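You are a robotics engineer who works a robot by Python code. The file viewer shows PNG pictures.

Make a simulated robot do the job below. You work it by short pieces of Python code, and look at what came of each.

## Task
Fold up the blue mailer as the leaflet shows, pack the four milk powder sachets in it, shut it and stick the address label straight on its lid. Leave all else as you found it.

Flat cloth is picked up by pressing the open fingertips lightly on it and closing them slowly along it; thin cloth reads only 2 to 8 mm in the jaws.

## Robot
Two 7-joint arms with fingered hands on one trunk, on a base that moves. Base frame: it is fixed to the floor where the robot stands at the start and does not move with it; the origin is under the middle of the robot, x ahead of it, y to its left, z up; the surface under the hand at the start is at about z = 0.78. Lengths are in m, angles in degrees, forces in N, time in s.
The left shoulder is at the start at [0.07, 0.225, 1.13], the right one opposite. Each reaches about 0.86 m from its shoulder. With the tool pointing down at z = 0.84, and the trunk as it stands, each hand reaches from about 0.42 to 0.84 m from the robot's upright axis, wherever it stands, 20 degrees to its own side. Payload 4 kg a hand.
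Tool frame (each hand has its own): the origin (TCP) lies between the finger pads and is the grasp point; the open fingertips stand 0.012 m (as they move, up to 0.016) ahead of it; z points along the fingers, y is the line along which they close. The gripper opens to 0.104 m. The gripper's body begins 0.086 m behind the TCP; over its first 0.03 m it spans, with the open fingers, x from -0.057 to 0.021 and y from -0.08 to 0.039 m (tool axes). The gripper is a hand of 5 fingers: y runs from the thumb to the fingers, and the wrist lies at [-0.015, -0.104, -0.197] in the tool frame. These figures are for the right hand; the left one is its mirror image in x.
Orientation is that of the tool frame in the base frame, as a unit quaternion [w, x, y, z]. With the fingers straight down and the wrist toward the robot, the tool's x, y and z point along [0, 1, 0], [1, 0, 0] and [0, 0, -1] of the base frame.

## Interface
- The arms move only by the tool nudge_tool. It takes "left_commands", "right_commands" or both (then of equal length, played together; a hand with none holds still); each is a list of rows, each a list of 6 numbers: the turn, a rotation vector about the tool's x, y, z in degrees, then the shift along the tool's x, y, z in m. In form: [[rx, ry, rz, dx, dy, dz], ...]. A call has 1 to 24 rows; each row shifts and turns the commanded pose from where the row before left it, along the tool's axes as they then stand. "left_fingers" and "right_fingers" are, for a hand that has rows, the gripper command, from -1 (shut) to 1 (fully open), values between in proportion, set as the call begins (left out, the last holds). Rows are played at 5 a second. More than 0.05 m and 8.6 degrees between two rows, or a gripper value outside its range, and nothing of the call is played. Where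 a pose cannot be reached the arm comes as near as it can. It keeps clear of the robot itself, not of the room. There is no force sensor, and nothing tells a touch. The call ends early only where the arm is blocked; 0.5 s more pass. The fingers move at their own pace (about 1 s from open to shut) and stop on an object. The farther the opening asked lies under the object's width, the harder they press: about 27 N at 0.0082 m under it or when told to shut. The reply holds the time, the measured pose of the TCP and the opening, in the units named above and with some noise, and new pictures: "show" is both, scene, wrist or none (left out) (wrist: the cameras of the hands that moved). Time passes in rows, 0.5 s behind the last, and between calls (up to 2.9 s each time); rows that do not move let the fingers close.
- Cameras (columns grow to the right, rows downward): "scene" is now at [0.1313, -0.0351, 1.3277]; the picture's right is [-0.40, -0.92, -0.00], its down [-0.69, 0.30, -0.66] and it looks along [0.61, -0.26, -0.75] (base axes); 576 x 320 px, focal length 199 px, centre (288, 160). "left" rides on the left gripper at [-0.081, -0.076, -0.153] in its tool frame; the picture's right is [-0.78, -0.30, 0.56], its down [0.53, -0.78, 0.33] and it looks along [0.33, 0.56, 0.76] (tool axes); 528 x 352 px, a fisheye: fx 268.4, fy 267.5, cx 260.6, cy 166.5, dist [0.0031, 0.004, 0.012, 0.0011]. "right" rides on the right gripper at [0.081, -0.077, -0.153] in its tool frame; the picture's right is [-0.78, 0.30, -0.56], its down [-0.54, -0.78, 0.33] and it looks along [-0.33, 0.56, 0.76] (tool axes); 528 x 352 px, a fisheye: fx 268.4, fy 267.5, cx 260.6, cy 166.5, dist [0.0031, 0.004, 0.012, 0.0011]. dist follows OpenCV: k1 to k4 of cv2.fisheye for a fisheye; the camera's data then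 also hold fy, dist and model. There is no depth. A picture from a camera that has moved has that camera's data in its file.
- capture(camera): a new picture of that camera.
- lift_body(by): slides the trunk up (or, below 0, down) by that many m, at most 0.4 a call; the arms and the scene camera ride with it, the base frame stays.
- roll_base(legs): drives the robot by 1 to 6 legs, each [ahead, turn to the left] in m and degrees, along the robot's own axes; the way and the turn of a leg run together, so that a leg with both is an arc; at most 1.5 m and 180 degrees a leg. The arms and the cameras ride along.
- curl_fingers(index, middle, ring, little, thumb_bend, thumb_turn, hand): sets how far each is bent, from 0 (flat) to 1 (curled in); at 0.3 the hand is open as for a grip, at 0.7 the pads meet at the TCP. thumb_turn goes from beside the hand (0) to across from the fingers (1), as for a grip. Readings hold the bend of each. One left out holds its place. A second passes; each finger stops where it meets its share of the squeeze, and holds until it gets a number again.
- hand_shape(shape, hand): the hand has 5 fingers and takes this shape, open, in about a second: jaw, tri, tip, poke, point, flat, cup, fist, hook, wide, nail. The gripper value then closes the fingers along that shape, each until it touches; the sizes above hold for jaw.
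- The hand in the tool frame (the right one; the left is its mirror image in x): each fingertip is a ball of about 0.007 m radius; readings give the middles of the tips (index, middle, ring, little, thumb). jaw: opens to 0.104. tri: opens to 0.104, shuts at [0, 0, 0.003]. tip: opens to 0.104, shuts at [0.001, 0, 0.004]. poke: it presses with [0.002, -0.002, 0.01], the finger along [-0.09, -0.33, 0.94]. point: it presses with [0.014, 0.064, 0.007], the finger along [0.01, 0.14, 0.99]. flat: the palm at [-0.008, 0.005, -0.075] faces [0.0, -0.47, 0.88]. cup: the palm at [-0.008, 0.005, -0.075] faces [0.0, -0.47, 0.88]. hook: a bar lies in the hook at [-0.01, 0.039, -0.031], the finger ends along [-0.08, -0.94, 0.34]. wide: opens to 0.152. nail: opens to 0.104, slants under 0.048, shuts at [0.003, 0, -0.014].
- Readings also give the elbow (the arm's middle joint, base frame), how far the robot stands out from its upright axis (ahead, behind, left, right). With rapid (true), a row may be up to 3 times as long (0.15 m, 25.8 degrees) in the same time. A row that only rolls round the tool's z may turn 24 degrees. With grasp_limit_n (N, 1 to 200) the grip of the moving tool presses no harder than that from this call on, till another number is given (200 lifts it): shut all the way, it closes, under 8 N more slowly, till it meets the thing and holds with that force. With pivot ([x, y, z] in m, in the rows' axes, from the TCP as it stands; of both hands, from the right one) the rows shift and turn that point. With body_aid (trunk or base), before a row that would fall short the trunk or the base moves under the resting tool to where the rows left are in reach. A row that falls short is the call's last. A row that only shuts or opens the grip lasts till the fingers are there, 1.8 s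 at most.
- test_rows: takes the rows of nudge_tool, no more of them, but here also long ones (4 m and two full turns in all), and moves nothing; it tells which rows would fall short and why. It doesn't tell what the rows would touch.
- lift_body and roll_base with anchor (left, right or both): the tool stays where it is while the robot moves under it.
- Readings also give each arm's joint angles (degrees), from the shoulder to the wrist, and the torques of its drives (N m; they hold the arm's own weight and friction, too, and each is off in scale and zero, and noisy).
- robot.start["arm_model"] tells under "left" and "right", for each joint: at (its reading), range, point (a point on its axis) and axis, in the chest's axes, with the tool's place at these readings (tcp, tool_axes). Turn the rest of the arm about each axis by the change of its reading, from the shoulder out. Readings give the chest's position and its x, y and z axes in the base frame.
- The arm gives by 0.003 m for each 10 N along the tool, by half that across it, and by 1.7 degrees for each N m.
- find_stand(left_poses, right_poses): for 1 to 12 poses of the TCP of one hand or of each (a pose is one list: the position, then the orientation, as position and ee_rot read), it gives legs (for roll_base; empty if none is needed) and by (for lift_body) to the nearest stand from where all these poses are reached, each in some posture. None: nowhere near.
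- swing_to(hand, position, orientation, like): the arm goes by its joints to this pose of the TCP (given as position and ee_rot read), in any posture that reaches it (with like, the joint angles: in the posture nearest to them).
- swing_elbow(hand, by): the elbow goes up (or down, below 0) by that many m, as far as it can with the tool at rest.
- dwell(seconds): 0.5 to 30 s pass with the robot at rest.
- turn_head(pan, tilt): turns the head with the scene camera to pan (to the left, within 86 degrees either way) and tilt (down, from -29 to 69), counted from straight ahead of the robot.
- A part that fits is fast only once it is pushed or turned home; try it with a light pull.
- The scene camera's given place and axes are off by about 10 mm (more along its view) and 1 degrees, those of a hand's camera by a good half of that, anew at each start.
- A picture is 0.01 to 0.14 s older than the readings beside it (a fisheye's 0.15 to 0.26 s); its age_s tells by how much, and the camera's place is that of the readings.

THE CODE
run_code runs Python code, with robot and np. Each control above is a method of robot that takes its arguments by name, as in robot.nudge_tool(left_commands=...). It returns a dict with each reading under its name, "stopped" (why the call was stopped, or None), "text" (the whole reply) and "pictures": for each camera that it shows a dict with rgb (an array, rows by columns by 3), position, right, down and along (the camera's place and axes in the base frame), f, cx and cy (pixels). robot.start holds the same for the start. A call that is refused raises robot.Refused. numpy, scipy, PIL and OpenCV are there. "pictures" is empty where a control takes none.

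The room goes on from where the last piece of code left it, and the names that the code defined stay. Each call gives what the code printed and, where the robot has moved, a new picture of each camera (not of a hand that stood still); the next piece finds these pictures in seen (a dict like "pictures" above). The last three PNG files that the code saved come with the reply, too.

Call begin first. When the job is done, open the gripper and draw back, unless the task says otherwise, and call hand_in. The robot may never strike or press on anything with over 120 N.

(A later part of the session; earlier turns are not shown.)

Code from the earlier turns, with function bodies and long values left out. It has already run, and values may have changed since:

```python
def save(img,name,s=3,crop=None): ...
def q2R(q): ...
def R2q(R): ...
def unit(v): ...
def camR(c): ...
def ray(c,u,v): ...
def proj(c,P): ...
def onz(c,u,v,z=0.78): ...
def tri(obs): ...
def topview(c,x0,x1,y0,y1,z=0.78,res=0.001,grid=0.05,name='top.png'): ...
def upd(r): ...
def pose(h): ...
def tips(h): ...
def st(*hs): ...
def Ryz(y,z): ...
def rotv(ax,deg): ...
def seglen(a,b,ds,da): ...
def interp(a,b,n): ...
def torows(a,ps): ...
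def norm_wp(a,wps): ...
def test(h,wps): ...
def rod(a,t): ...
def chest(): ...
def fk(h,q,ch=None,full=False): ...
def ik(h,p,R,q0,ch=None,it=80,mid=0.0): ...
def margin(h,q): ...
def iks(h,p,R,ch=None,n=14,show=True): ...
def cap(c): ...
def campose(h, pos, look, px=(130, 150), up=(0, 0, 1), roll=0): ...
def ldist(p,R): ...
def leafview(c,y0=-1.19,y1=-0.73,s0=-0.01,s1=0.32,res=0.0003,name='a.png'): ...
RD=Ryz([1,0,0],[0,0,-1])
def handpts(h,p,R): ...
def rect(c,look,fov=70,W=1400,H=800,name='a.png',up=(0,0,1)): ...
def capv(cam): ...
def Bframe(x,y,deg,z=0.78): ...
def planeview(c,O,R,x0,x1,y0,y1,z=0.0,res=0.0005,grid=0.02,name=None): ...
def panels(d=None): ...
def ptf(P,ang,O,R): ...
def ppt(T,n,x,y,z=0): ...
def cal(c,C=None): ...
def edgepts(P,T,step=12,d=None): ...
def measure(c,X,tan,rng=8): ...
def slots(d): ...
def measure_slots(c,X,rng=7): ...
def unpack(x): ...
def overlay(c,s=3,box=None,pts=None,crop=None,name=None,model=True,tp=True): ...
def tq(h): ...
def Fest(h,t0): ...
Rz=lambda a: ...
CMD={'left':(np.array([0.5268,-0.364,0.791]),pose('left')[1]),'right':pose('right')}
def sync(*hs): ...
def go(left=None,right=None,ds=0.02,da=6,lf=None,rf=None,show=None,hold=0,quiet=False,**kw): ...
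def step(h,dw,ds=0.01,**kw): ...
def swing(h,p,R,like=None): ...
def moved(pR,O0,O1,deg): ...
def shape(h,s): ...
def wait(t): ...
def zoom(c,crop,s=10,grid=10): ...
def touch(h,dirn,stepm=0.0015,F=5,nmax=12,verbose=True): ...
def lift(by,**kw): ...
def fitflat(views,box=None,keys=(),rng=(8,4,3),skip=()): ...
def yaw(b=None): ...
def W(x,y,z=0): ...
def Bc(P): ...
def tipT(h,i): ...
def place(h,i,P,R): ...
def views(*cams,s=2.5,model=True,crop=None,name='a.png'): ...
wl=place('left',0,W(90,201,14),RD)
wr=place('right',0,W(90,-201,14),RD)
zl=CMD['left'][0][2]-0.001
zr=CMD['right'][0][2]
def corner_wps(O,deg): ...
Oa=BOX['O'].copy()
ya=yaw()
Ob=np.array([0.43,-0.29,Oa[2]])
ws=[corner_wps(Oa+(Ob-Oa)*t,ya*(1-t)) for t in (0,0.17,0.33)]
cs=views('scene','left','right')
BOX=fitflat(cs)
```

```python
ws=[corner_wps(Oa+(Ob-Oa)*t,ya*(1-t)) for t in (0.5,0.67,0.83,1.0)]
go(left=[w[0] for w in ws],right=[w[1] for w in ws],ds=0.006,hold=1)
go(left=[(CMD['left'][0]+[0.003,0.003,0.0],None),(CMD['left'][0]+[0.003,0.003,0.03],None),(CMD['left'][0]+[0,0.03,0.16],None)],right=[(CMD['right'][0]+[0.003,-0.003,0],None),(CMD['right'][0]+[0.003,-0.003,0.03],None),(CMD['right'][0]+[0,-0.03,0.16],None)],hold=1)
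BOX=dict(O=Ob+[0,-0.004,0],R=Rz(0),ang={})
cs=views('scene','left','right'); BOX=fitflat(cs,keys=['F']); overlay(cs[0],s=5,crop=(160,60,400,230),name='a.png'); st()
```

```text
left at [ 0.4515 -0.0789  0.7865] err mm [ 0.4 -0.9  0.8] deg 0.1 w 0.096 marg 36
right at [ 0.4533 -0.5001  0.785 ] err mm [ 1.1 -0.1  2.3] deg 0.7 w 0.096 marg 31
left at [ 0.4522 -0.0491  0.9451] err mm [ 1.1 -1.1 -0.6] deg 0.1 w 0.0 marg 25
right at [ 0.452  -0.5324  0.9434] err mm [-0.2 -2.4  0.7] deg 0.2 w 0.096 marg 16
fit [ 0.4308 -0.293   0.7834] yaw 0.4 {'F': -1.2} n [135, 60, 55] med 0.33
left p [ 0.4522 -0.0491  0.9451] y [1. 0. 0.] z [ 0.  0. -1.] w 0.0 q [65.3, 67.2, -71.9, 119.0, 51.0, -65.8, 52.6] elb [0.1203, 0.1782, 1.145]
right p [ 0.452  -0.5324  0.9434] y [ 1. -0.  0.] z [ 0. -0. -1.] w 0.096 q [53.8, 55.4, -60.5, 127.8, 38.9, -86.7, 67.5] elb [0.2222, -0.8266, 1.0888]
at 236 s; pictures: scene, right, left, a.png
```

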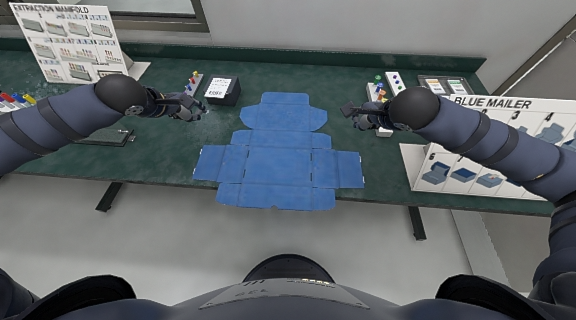

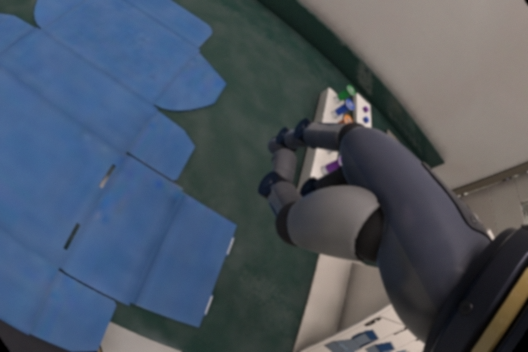

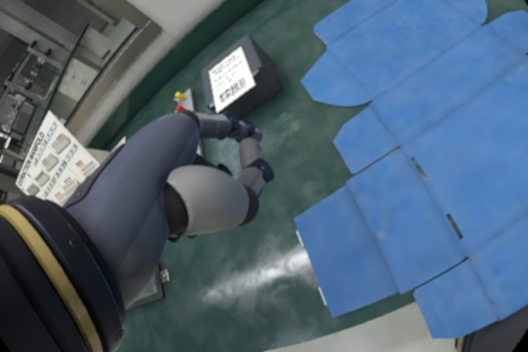

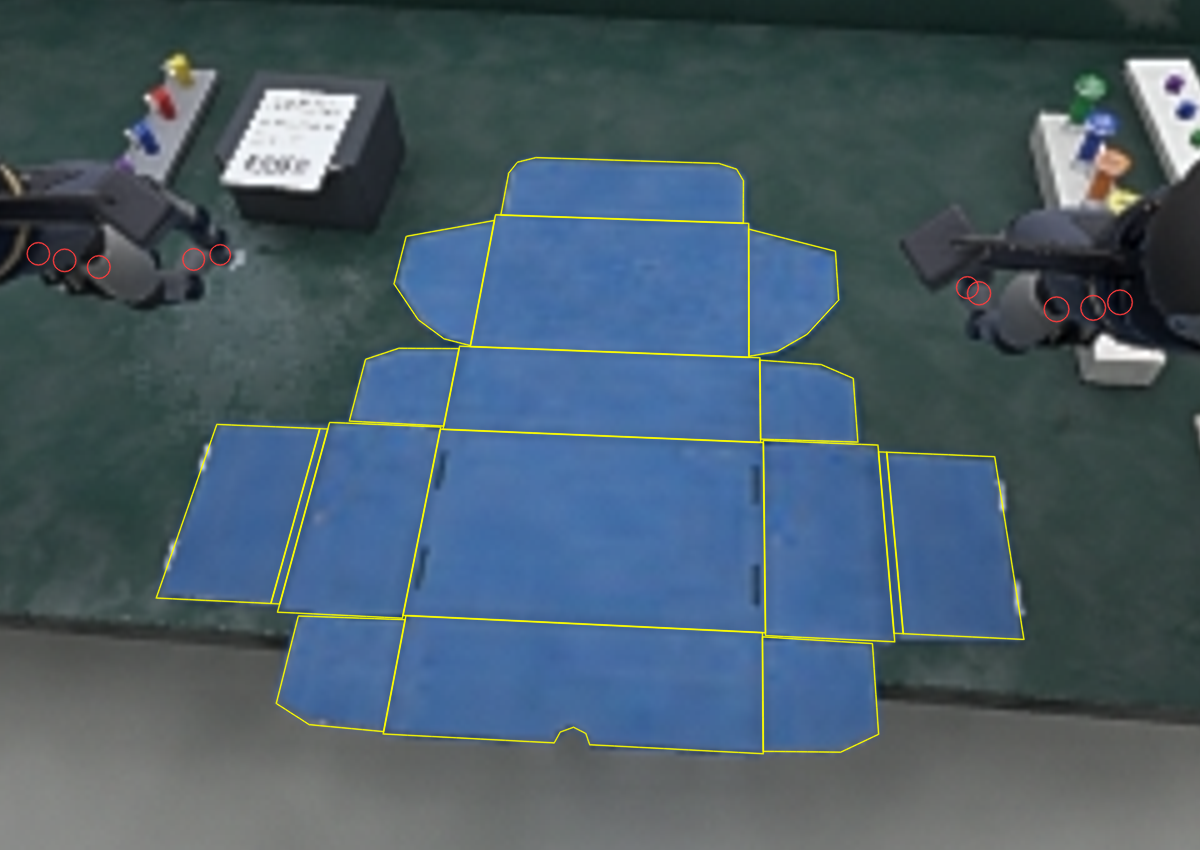

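```python
def drive(legs,**kw):
    r=upd(robot.roll_base(legs=legs,**kw)); sync(); print(r['robot x, y, heading'],r['chest position']); return r
drive([[-0.03,-12],[-0.07,0],[0,8]])
cs=views('scene','left','right'); BOX=fitflat(cs)
RU=Ryz([0,0,-1],[1,0,0])
for yw in (0,25):
    R=Rz(yw)@RU; w=place('right',0,W(-135,-50,-15),R); print(w[0]); iks('right',*w)
    print(test('right',[(w[0]+[0.08,-0.05,0.2],Rz(90)@RD),(w[0]+[-0.04,0,0.1],R),(w[0]+[-0.04,0,0],R),w]))
st('right')
```

```text
[-0.1513, -0.3458, 0.2] [-0.1481, -0.3479, 1.2]
fit [ 0.4312 -0.295   0.7834] yaw 0.3 {'F': -1.2} n [133, 63, 51] med 0.31
[ 0.2967 -0.3321  0.8304]
   [  11.    9.  -68.  108.  -35.  -84. -113.] m 31 elbow [-0.   -0.6   0.88]
   [ -8.  -3. -49. 108. 133.  68.  49.] m 20 elbow [-0.11 -0.54  0.87]
every row is in reach
right fingertips at the last pose, as now bent (base frame): [[0.296, -0.348, 0.768], [0.239, -0.325, 0.836], [0.233, -0.309, 0.839], [0.229, -0.297, 0.839], [0.269, -0.352, 0.799]]
[ 0.2909 -0.3333  0.8304]
   [  31.   29.  -86.  118.  -16.  -69. -109.] m 26 elbow [ 0.08 -0.71  0.94]
   [  4.  20. -57. 118. 161.  61.  42.] m 3 elbow [-0.04 -0.67  0.89]
   [-27. -20. -20. 118.  -7. -46. 155.] m 3 elbow [-0.2  -0.45  0.92]
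every row is in reach
right fingertips at the last pose, as now bent (base frame): [[0.296, -0.347, 0.768], [0.235, -0.351, 0.836], [0.223, -0.339, 0.839], [0.214, -0.33, 0.839], [0.273, -0.362, 0.799]]
right p [ 0.3404 -0.5523  0.9432] y [ 1.   -0.07 -0.  ] z [-0.  0. -1.] w 0.096 q [53.7, 55.3, -60.5, 127.8, 38.8, -86.7, 67.5] elb [0.0931, -0.8312, 1.0877]
at 239 s; pictures: scene, right, left
```

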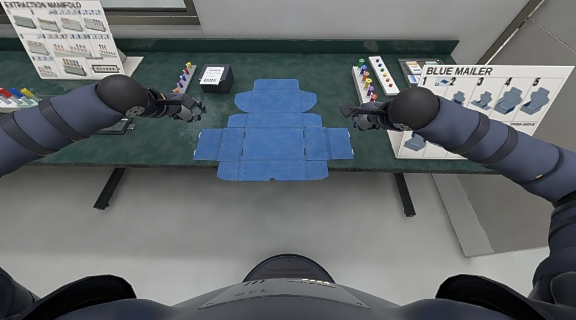

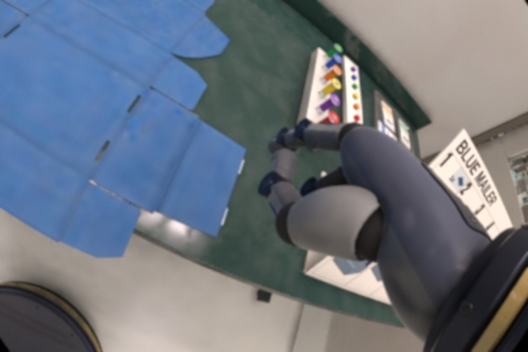

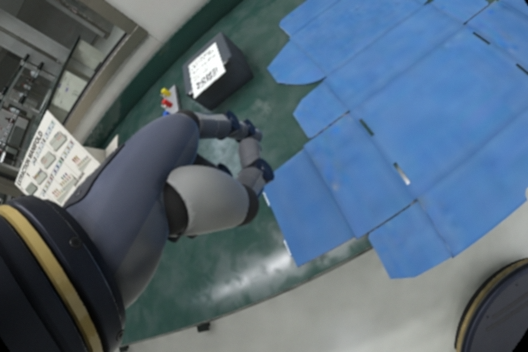

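```python
shape('left','jaw'); go(left=[None],lf=-0.7,hold=4,quiet=True); wait(1); sync()
RhL=BOX['R']@Rz(-70)@RD
RUr=Rz(10)@RU
w=place('right',0,W(-137,-45,-18),RUr)
print(test('left',[(W(28,55,90),RhL),(W(28,55,8),RhL)]).split('\n')[0])
go(left=[(W(28,55,90),RhL),(W(28,55,19),RhL)],hold=1)
t0L=touch('left',[0,0,-1],0.002,F=10)
go(right=[(w[0]+[0.06,-0.1,0.16],Rz(90)@RD),(w[0]+[-0.05,-0.02,0.1],RUr),(w[0]+[-0.05,0,0],RUr)],ds=0.025,hold=1); st('right')
print(Bc(tips('right')))
```

```text
every row is in reach
left at [ 0.4568 -0.241   0.8025] err mm [-2.2 -1.2  0.1] deg 0.2 w 0.0152 marg 53
  [ 0.4567 -0.2416  0.8005] lag 0.1 [-0.5  1.4  2.5] tipz [0.7967 0.7964 0.7999 0.8123 0.7976]
  [ 0.4581 -0.241   0.7986] lag 0.2 [0.1 0.8 1. ] tipz [0.7948 0.7945 0.798  0.8104 0.7957]
  [ 0.4578 -0.2409  0.7965] lag 0.1 [-0.8  1.1  2.5] tipz [0.7927 0.7924 0.7959 0.8083 0.7936]
  [ 0.4583 -0.2397  0.7951] lag 0.7 [-1.5  2.   4.6] tipz [0.7913 0.791  0.7945 0.8069 0.7922]
  [ 0.4585 -0.2399  0.7949] lag 2.5 [-1.6  2.3  8.2] tipz [0.7911 0.7908 0.7943 0.8068 0.7921]
  [ 0.4589 -0.2413  0.795 ] lag 4.6 [-0.9  1.6  7.4] tipz [0.7912 0.7909 0.7944 0.8069 0.7922]
  [ 0.459  -0.2411  0.795 ] lag 6.6 [-2.   2.6 12.1] tipz [0.7912 0.7909 0.7944 0.8069 0.7922]
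right at [ 0.2417 -0.3282  0.8272] err mm [-0.6 -0.9 -0.2] deg 0.2 w 0.096 marg 16
right p [ 0.2417 -0.3282  0.8272] y [-0.  0. -1.] z [0.98 0.18 0.  ] w 0.096 q [58.6, 8.8, -122.7, 116.6, -3.9, -99.2, -64.4] elb [0.1958, -0.6016, 1.0215]
[[-187.6  -45.4  -18.2]
 [-247.7  -33.1   50.9]
 [-255.6  -18.1   53.9]
 [-262.    -7.4   53.7]
 [-213.2  -53.9   12.2]]
at 260 s; pictures: scene, right, left
```

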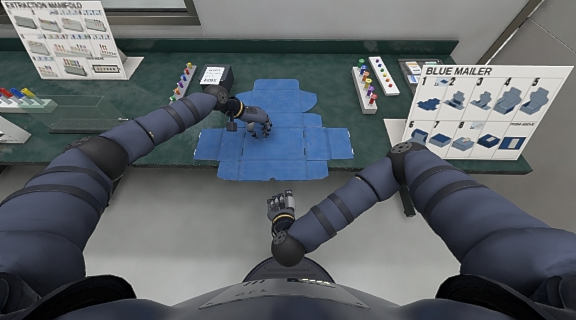

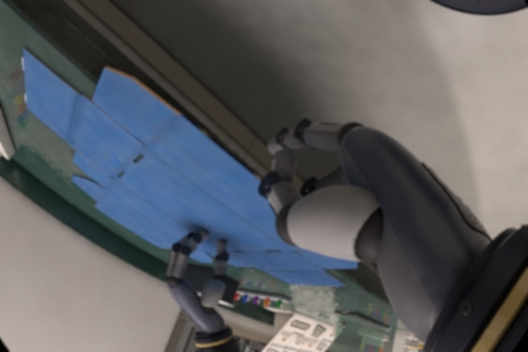

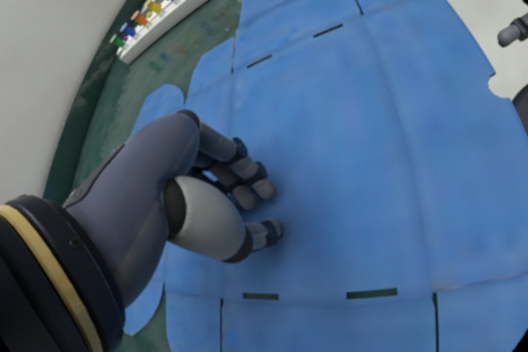

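```python
TH=3.0
def fwall_wp(th,r=61,y=-45,pitch=None,off=10):
    t=np.radians(th); P=W(-76.5-r*np.cos(t)-off*np.sin(t),y,r*np.sin(t)-off*np.cos(t))
    if pitch is None: pitch=max(0,(th-60)*0.45)
    return place('right',0,P,rotv([0,1,0],pitch)@RUr)
go(right=[w],ds=0.012,hold=1); t0R=tq('right')
go(right=[fwall_wp(t) for t in range(0,61,6)],ds=0.01,hold=1); print(Fest('right',t0R),Fest('left',t0L))
BOX['ang']['F']=60
def look3(model=True,crop=None,tp=True,cams=('scene','left','right')):
    cs=views(*cams)
    for c,n in zip(cs,'abc'):
        if c['cam']=='scene':
            u=proj(cal(c),W(30,0,40)); k=crop or (max(0,int(u[0])-110),max(0,int(u[1])-95),int(u[0])+110,int(u[1])+65)
            overlay(c,s=5,crop=k,name=n+'.png',model=model,tp=tp)
        else: overlay(c,s=2.2,name=n+'.png',model=model,tp=tp)
    return cs
cs=look3()
```

```text
right at [ 0.2897 -0.3282  0.8275] err mm [-2.6 -0.9  0.1] deg 0.4 w 0.096 marg 24
right at [ 0.3101 -0.3294  0.8916] err mm [-3.5 -2.2 -1.6] deg 0.3 w 0.096 marg 21
[-4.9141 -3.1798 -4.4544] [-0.2316  1.6451 17.1835]
at 265 s; pictures: scene, right, a.png, b.png, c.png
```

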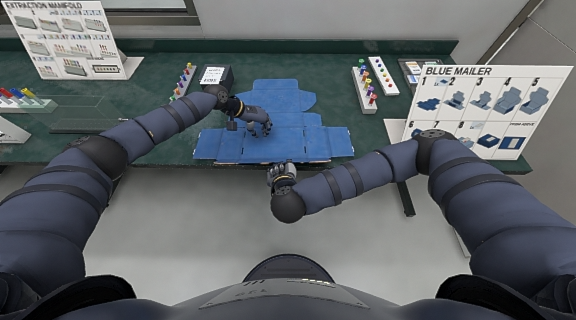

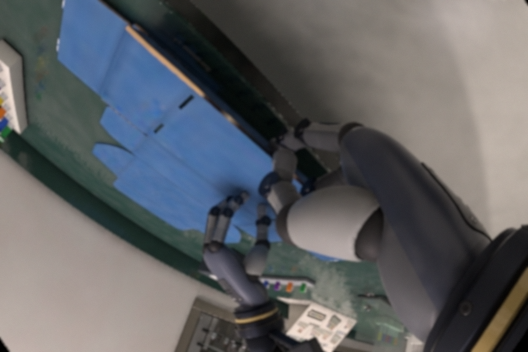

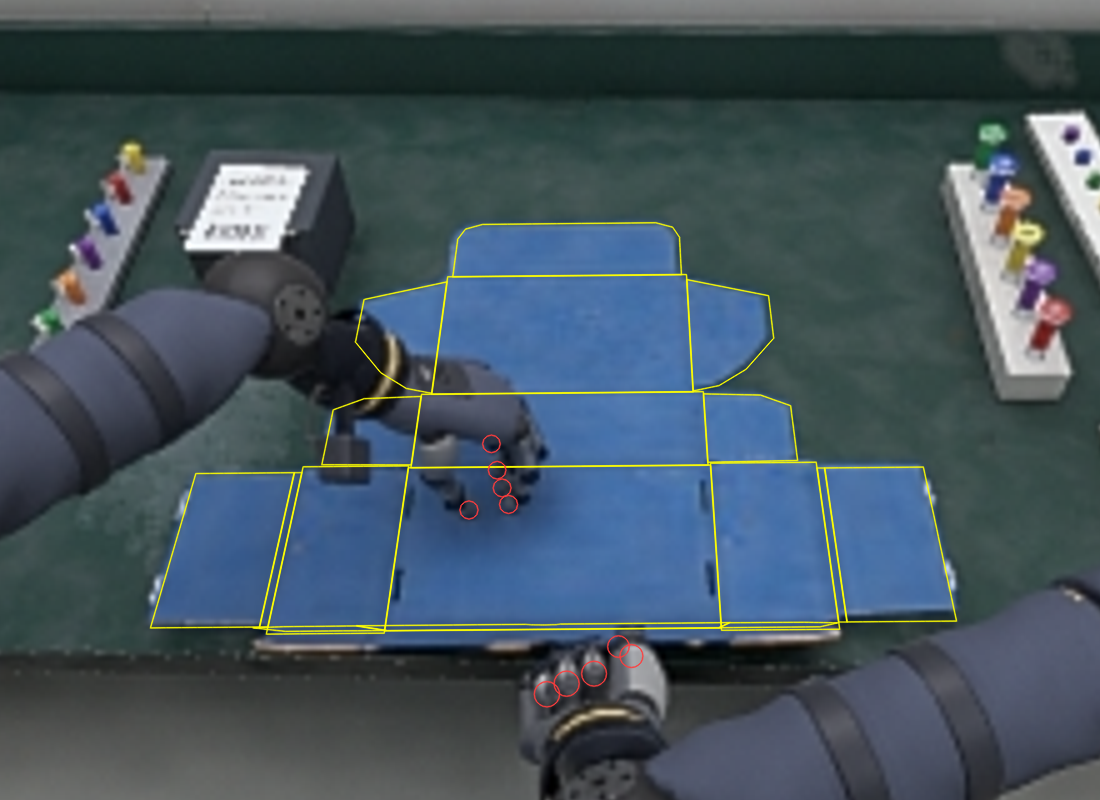

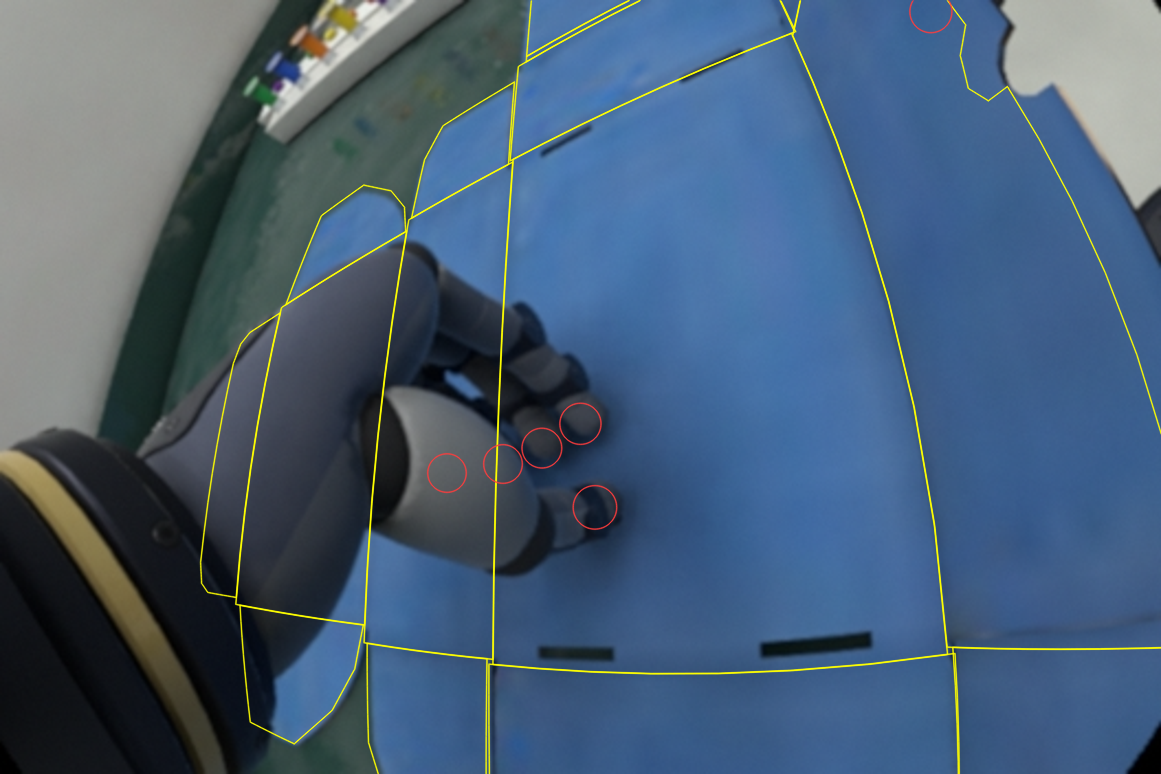

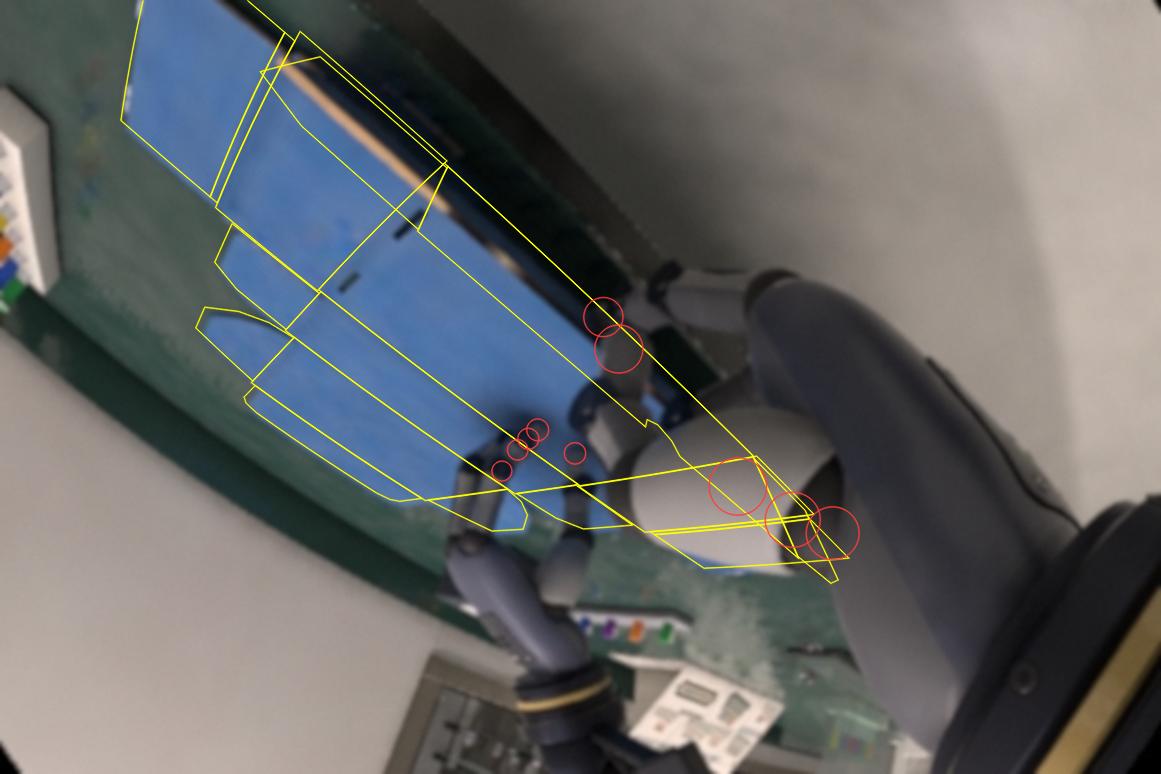

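```python
step('left',[0,0,-0.0015],quiet=True)
go(right=[fwall_wp(t) for t in range(66,109,6)],ds=0.01,hold=1); print(Fest('right',t0R),Fest('left',t0L),Bc(tips('right')[0]))
BOX['ang']['F']=100
c1=capv('left'); overlay(c1,s=2.2,name='c.png')
go(right=[fwall_wp(t) for t in (100,90,80,70,60,50)]+[(fwall_wp(50)[0]+[-0.03,0,0],None)],ds=0.012,hold=1); print(Fest('right',t0R),Fest('left',t0L))
BOX['ang']['F']=70
cs=look3(cams=('scene','left'))
```

```text
right at [ 0.3831 -0.3276  0.9033] err mm [-2.  -0.7  0.4] deg 0.3 w 0.096 marg 35
[-6.7568 -2.8347 -1.0947] [ 4.1646 -1.2045 11.0093] [-69.  -46.1  62.4]
right at [ 0.2734 -0.3291  0.8844] err mm [-2.4 -2.4 -0.4] deg 0.2 w 0.0 marg 16
[ 0.0975 -0.5581  0.5286] [-0.2601  0.7102 13.5543]
at 271 s; pictures: scene, right, c.png, a.png, b.png
```

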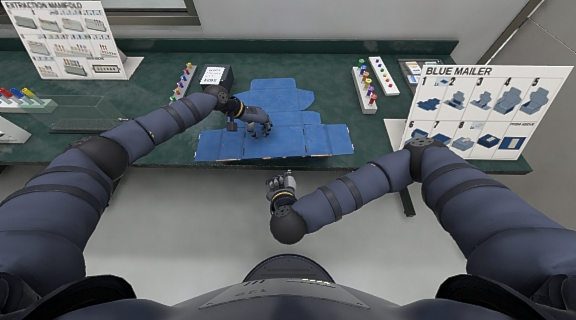

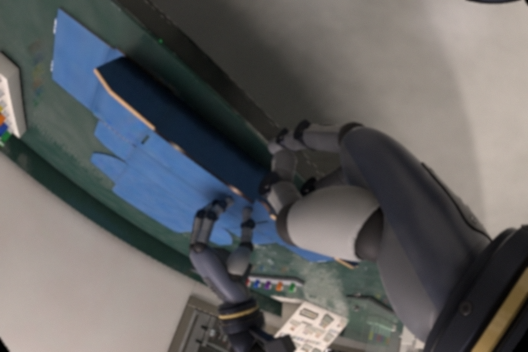

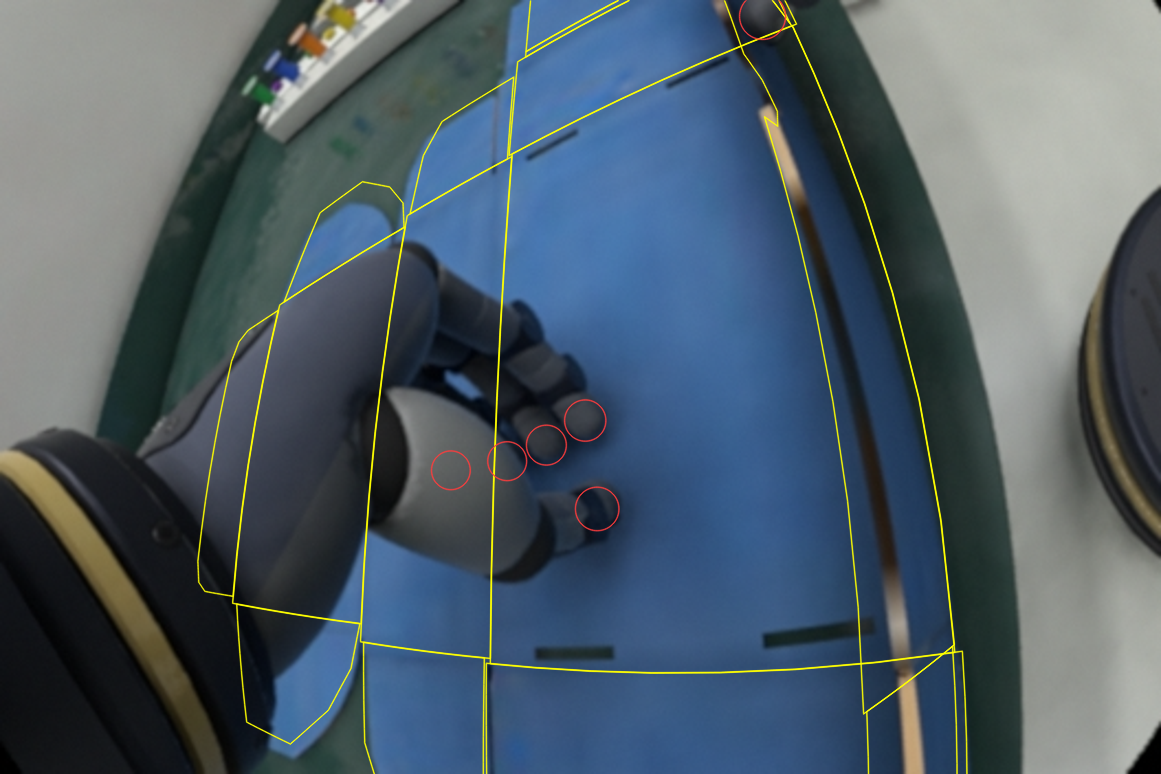

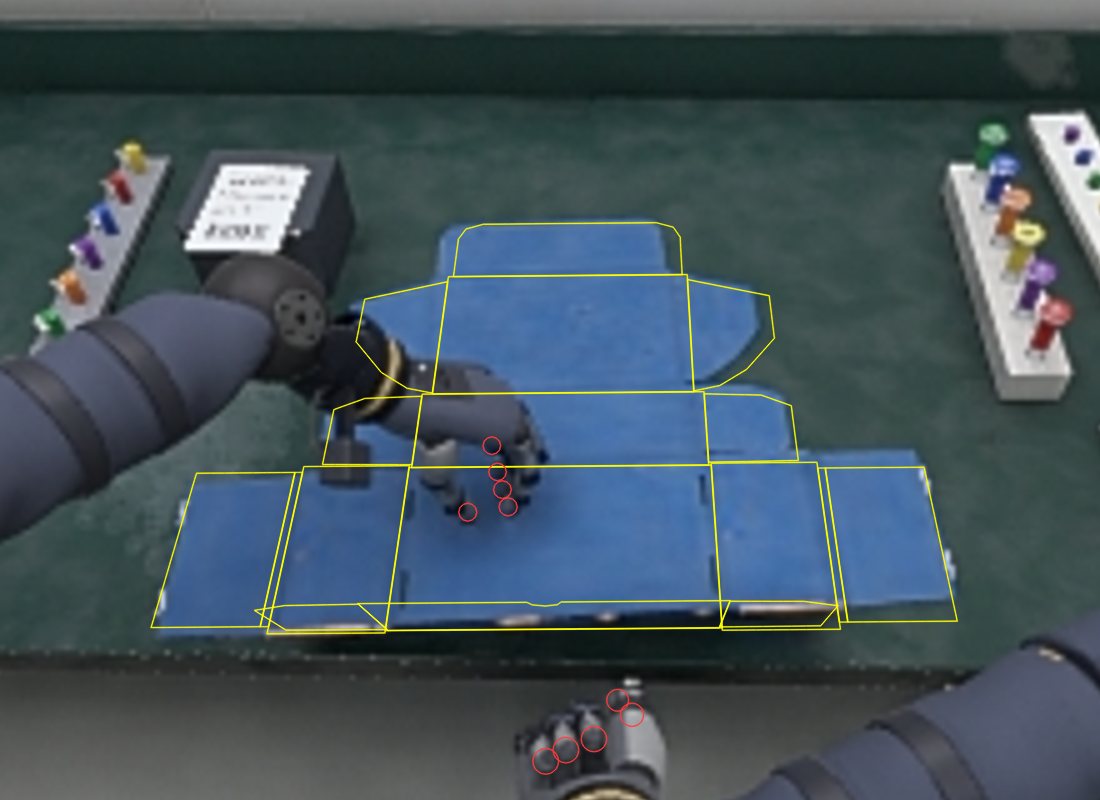

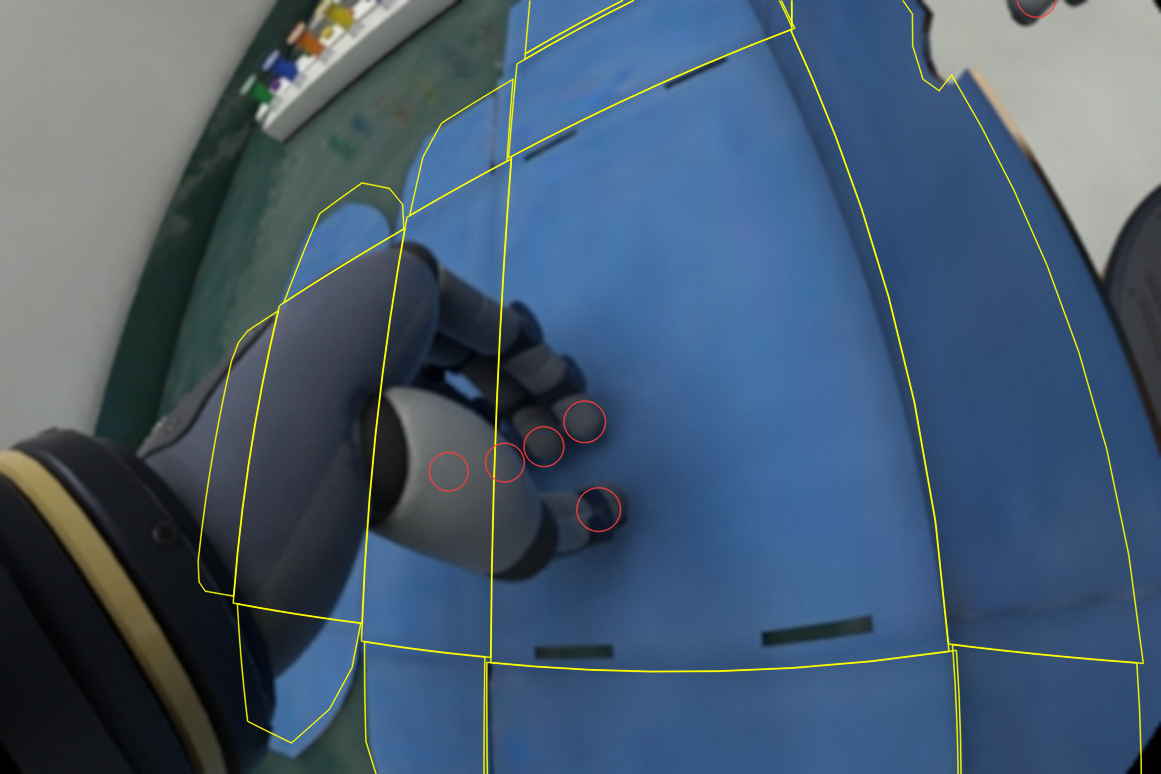

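```python
BOX['ang']['F']=63
BOX=fitflat(cs,skip=('F','EFl','EFr'),rng=(10,6,3))
def hold(h,x,y,yw,g,F=12,z0=70):
    R=BOX['R']@Rz(yw)@RD
    p=CMD[h][0].copy(); p[2]=max(p[2],W(0,0,z0)[2])
    go(**{h:[(p,None)]},quiet=True); go(**{h:[(W(x,y,z0),R),(W(x,y,19),R)],h[0]+'f':g},hold=2)
    t0=tq(h); e=pose(h)[0]-CMD[h][0]
    if np.linalg.norm(e)>0.003: sync(h)
    go(**{h:[(CMD[h][0]*[1,1,0]+[0,0,0.795-F/2000-(pose(h)[0]-CMD[h][0])[2]],None)]},ds=0.004,hold=1,quiet=True); print('hold',Fest(h,t0).round(1),Bc(tips(h))[[0,1,4]].ravel()); return t0
t0L=hold('left',30,20,-85,0.6,F=15,z0=40)
def pf(th): return max(0,(th-80)*0.3)
go(right=[fwall_wp(t,y=-25,pitch=pf(t)) for t in (50,58)],ds=0.015,hold=1); t0R=tq('right')
go(right=[fwall_wp(t,y=-25,pitch=pf(t)) for t in range(64,131,6)],ds=0.01,hold=1); print(Fest('right',t0R),Fest('left',t0L),Bc(tips('right')[0]))
BOX['ang']['F']=123
c1=capv('left'); overlay(c1,s=2.2,name='c.png')
go(right=[fwall_wp(t,y=-25,pitch=pf(t)) for t in (120,110,100,90,80,70)]+[(fwall_wp(70,y=-25,pitch=0)[0]+[-0.03,0,0],None)],ds=0.012,hold=1)
BOX['ang']['F']=88
cs=look3(cams=('scene','left'))
```

```text
fit [ 0.4365 -0.2959  0.7834] yaw 3.1 {'F': 63.0} n [81, 36] med 0.15
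left at [ 0.4631 -0.2742  0.8028] err mm [-2.3  0.2  0.4] deg 0.2 w 0.0823 marg 45
hold [ 0.3 -0.4  8.3] [ 26.6 -31.1   8.4  43.2 -28.    9.2  24.   67.2   8.4]
right at [ 0.3158 -0.3154  0.8922] err mm [-1.9 -1.1 -0.2] deg 0.2 w 0.0 marg 22
right at [ 0.4031 -0.3109  0.8984] err mm [-3.2 -0.5  0.6] deg 0.2 w 0.096 marg 37
[-7.4379 -2.2687 -0.4335] [ 2.3556 -1.8363  7.2922] [-48.7 -25.3  53.9]
right at [ 0.2974 -0.316   0.8986] err mm [-1.2 -2.4 -1.3] deg 0.5 w 0.0 marg 18
at 283 s; pictures: scene, right, left, c.png, a.png, b.png
```

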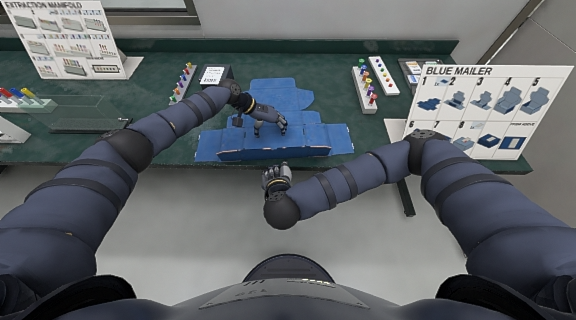

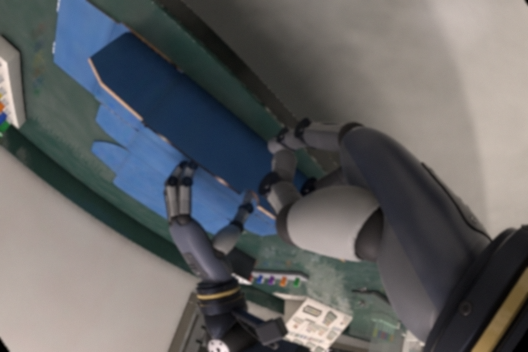

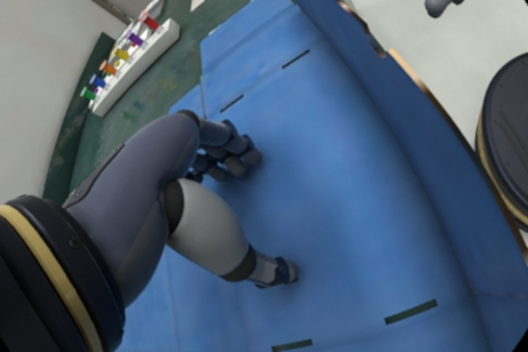

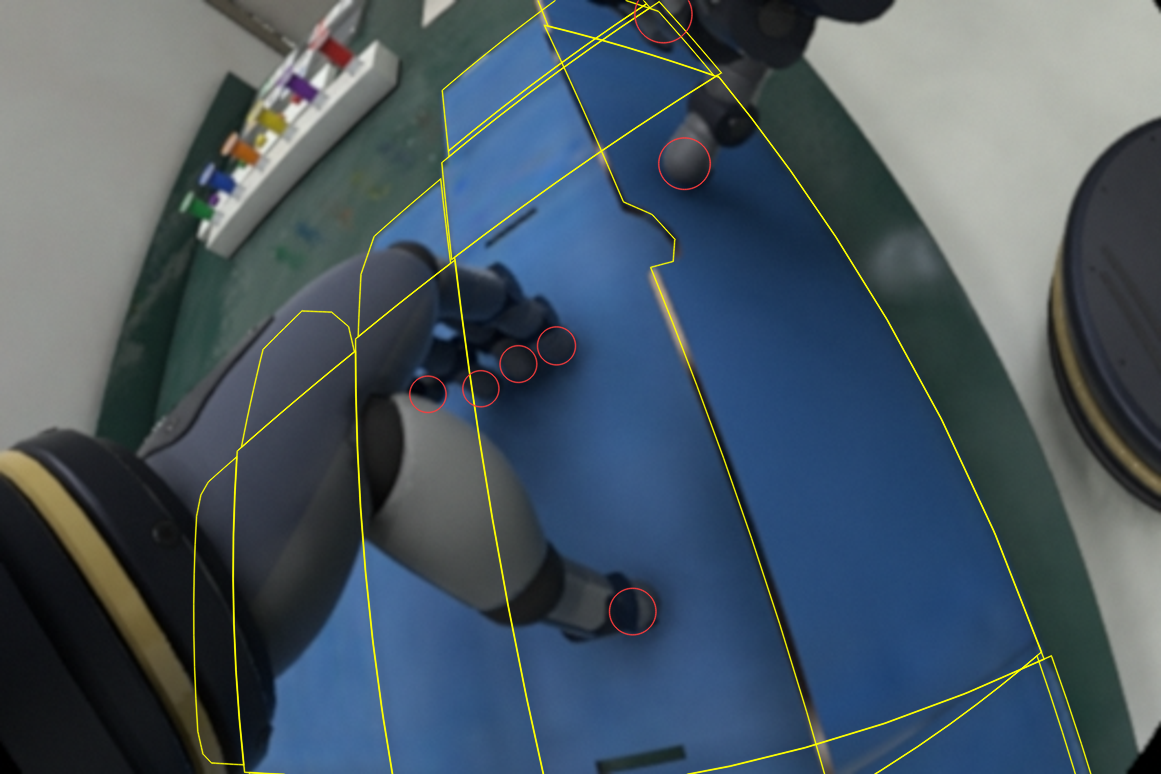

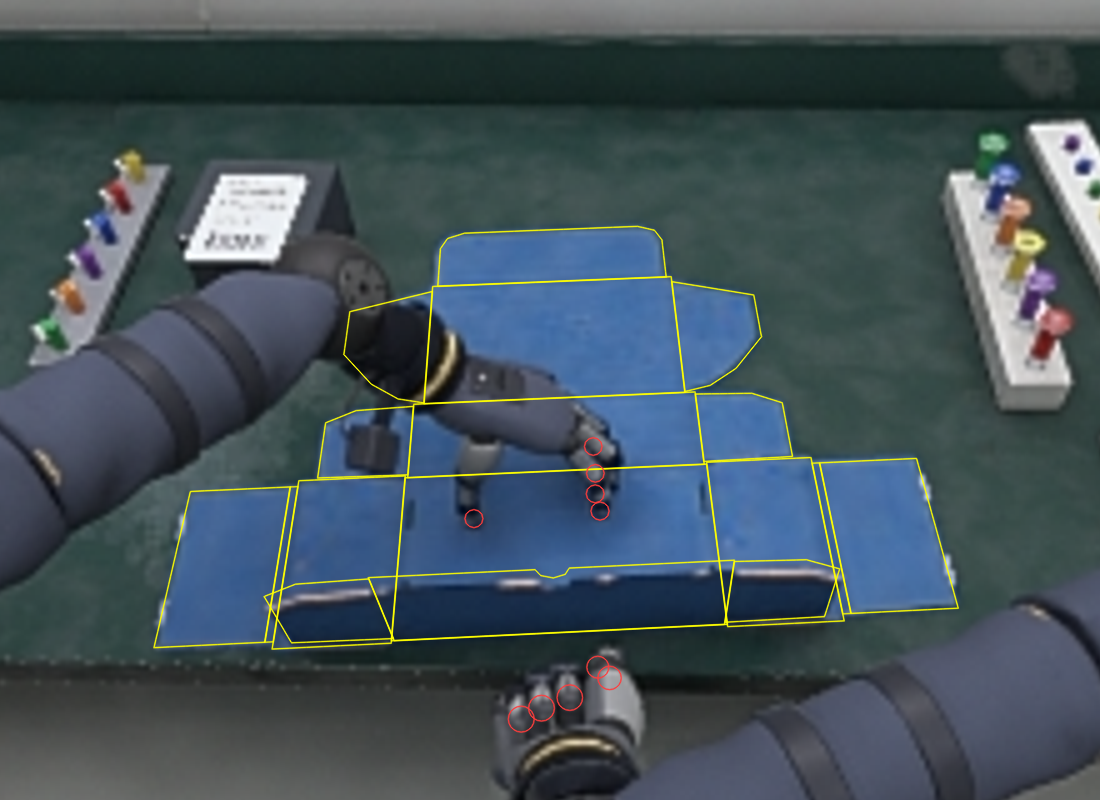

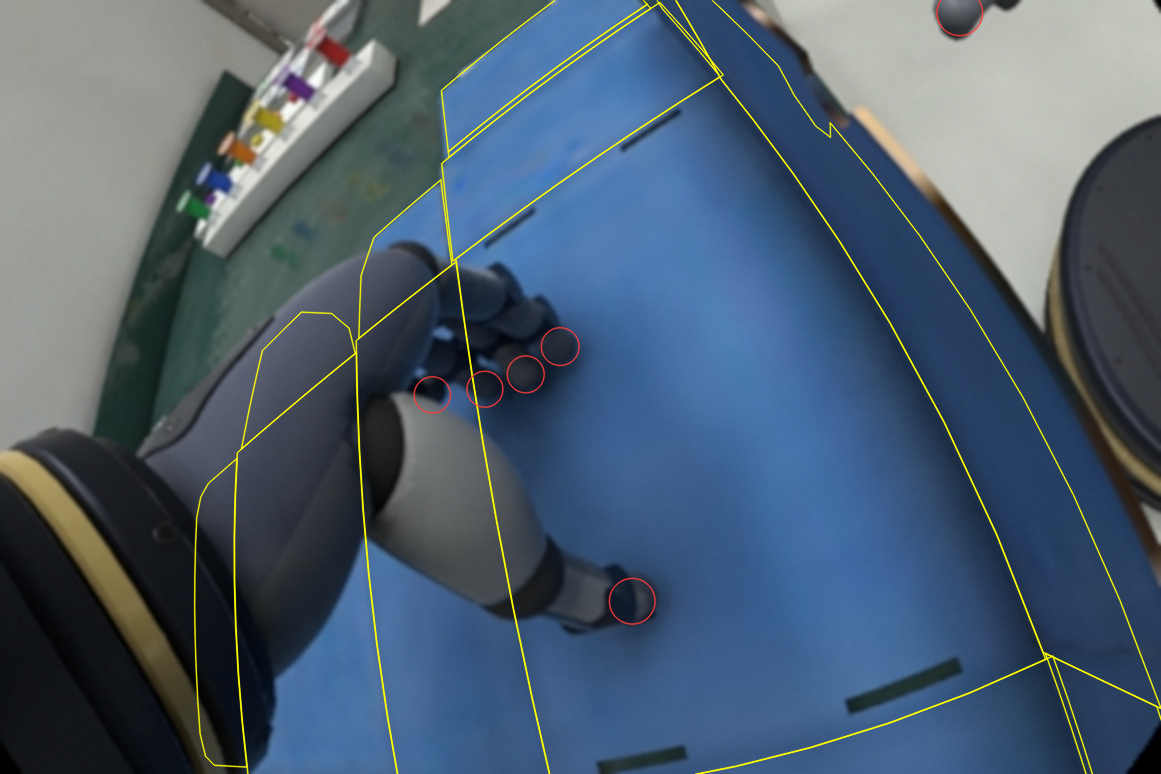

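```python
step('left',[0,0,-0.002],quiet=True)
go(right=[fwall_wp(t,y=-25,pitch=pf(t)) for t in (70,78)],ds=0.015,quiet=True)
go(right=[fwall_wp(t,y=-25,pitch=pf(t)) for t in range(85,140,6)],ds=0.01,hold=2); print(Fest('right',t0R),Fest('left',t0L),Bc(tips('right')[0]))
BOX['ang']['F']=132
c1=capv('left'); overlay(c1,s=2.2,name='c.png')
go(right=[fwall_wp(t,y=-25,pitch=pf(t)) for t in (130,120,110,100,90,80)]+[(fwall_wp(80,y=-25,pitch=0)[0]+[-0.03,0,0],None)],ds=0.012,hold=1)
BOX['ang']['F']=90
cs=look3(cams=('scene','left'))
```

```text
right at [ 0.4143 -0.3105  0.8924] err mm [-3.2 -1.4  0.8] deg 0.3 w 0.0 marg 38
[-6.1503 -1.79    0.4435] [ 0.0494 -0.3328 11.4073] [-40.4 -26.3  48.5]
right at [ 0.3063 -0.3137  0.905 ] err mm [-2.1 -1.3  0.5] deg 0.4 w 0.0 marg 19
at 290 s; pictures: scene, right, c.png, a.png, b.png
```

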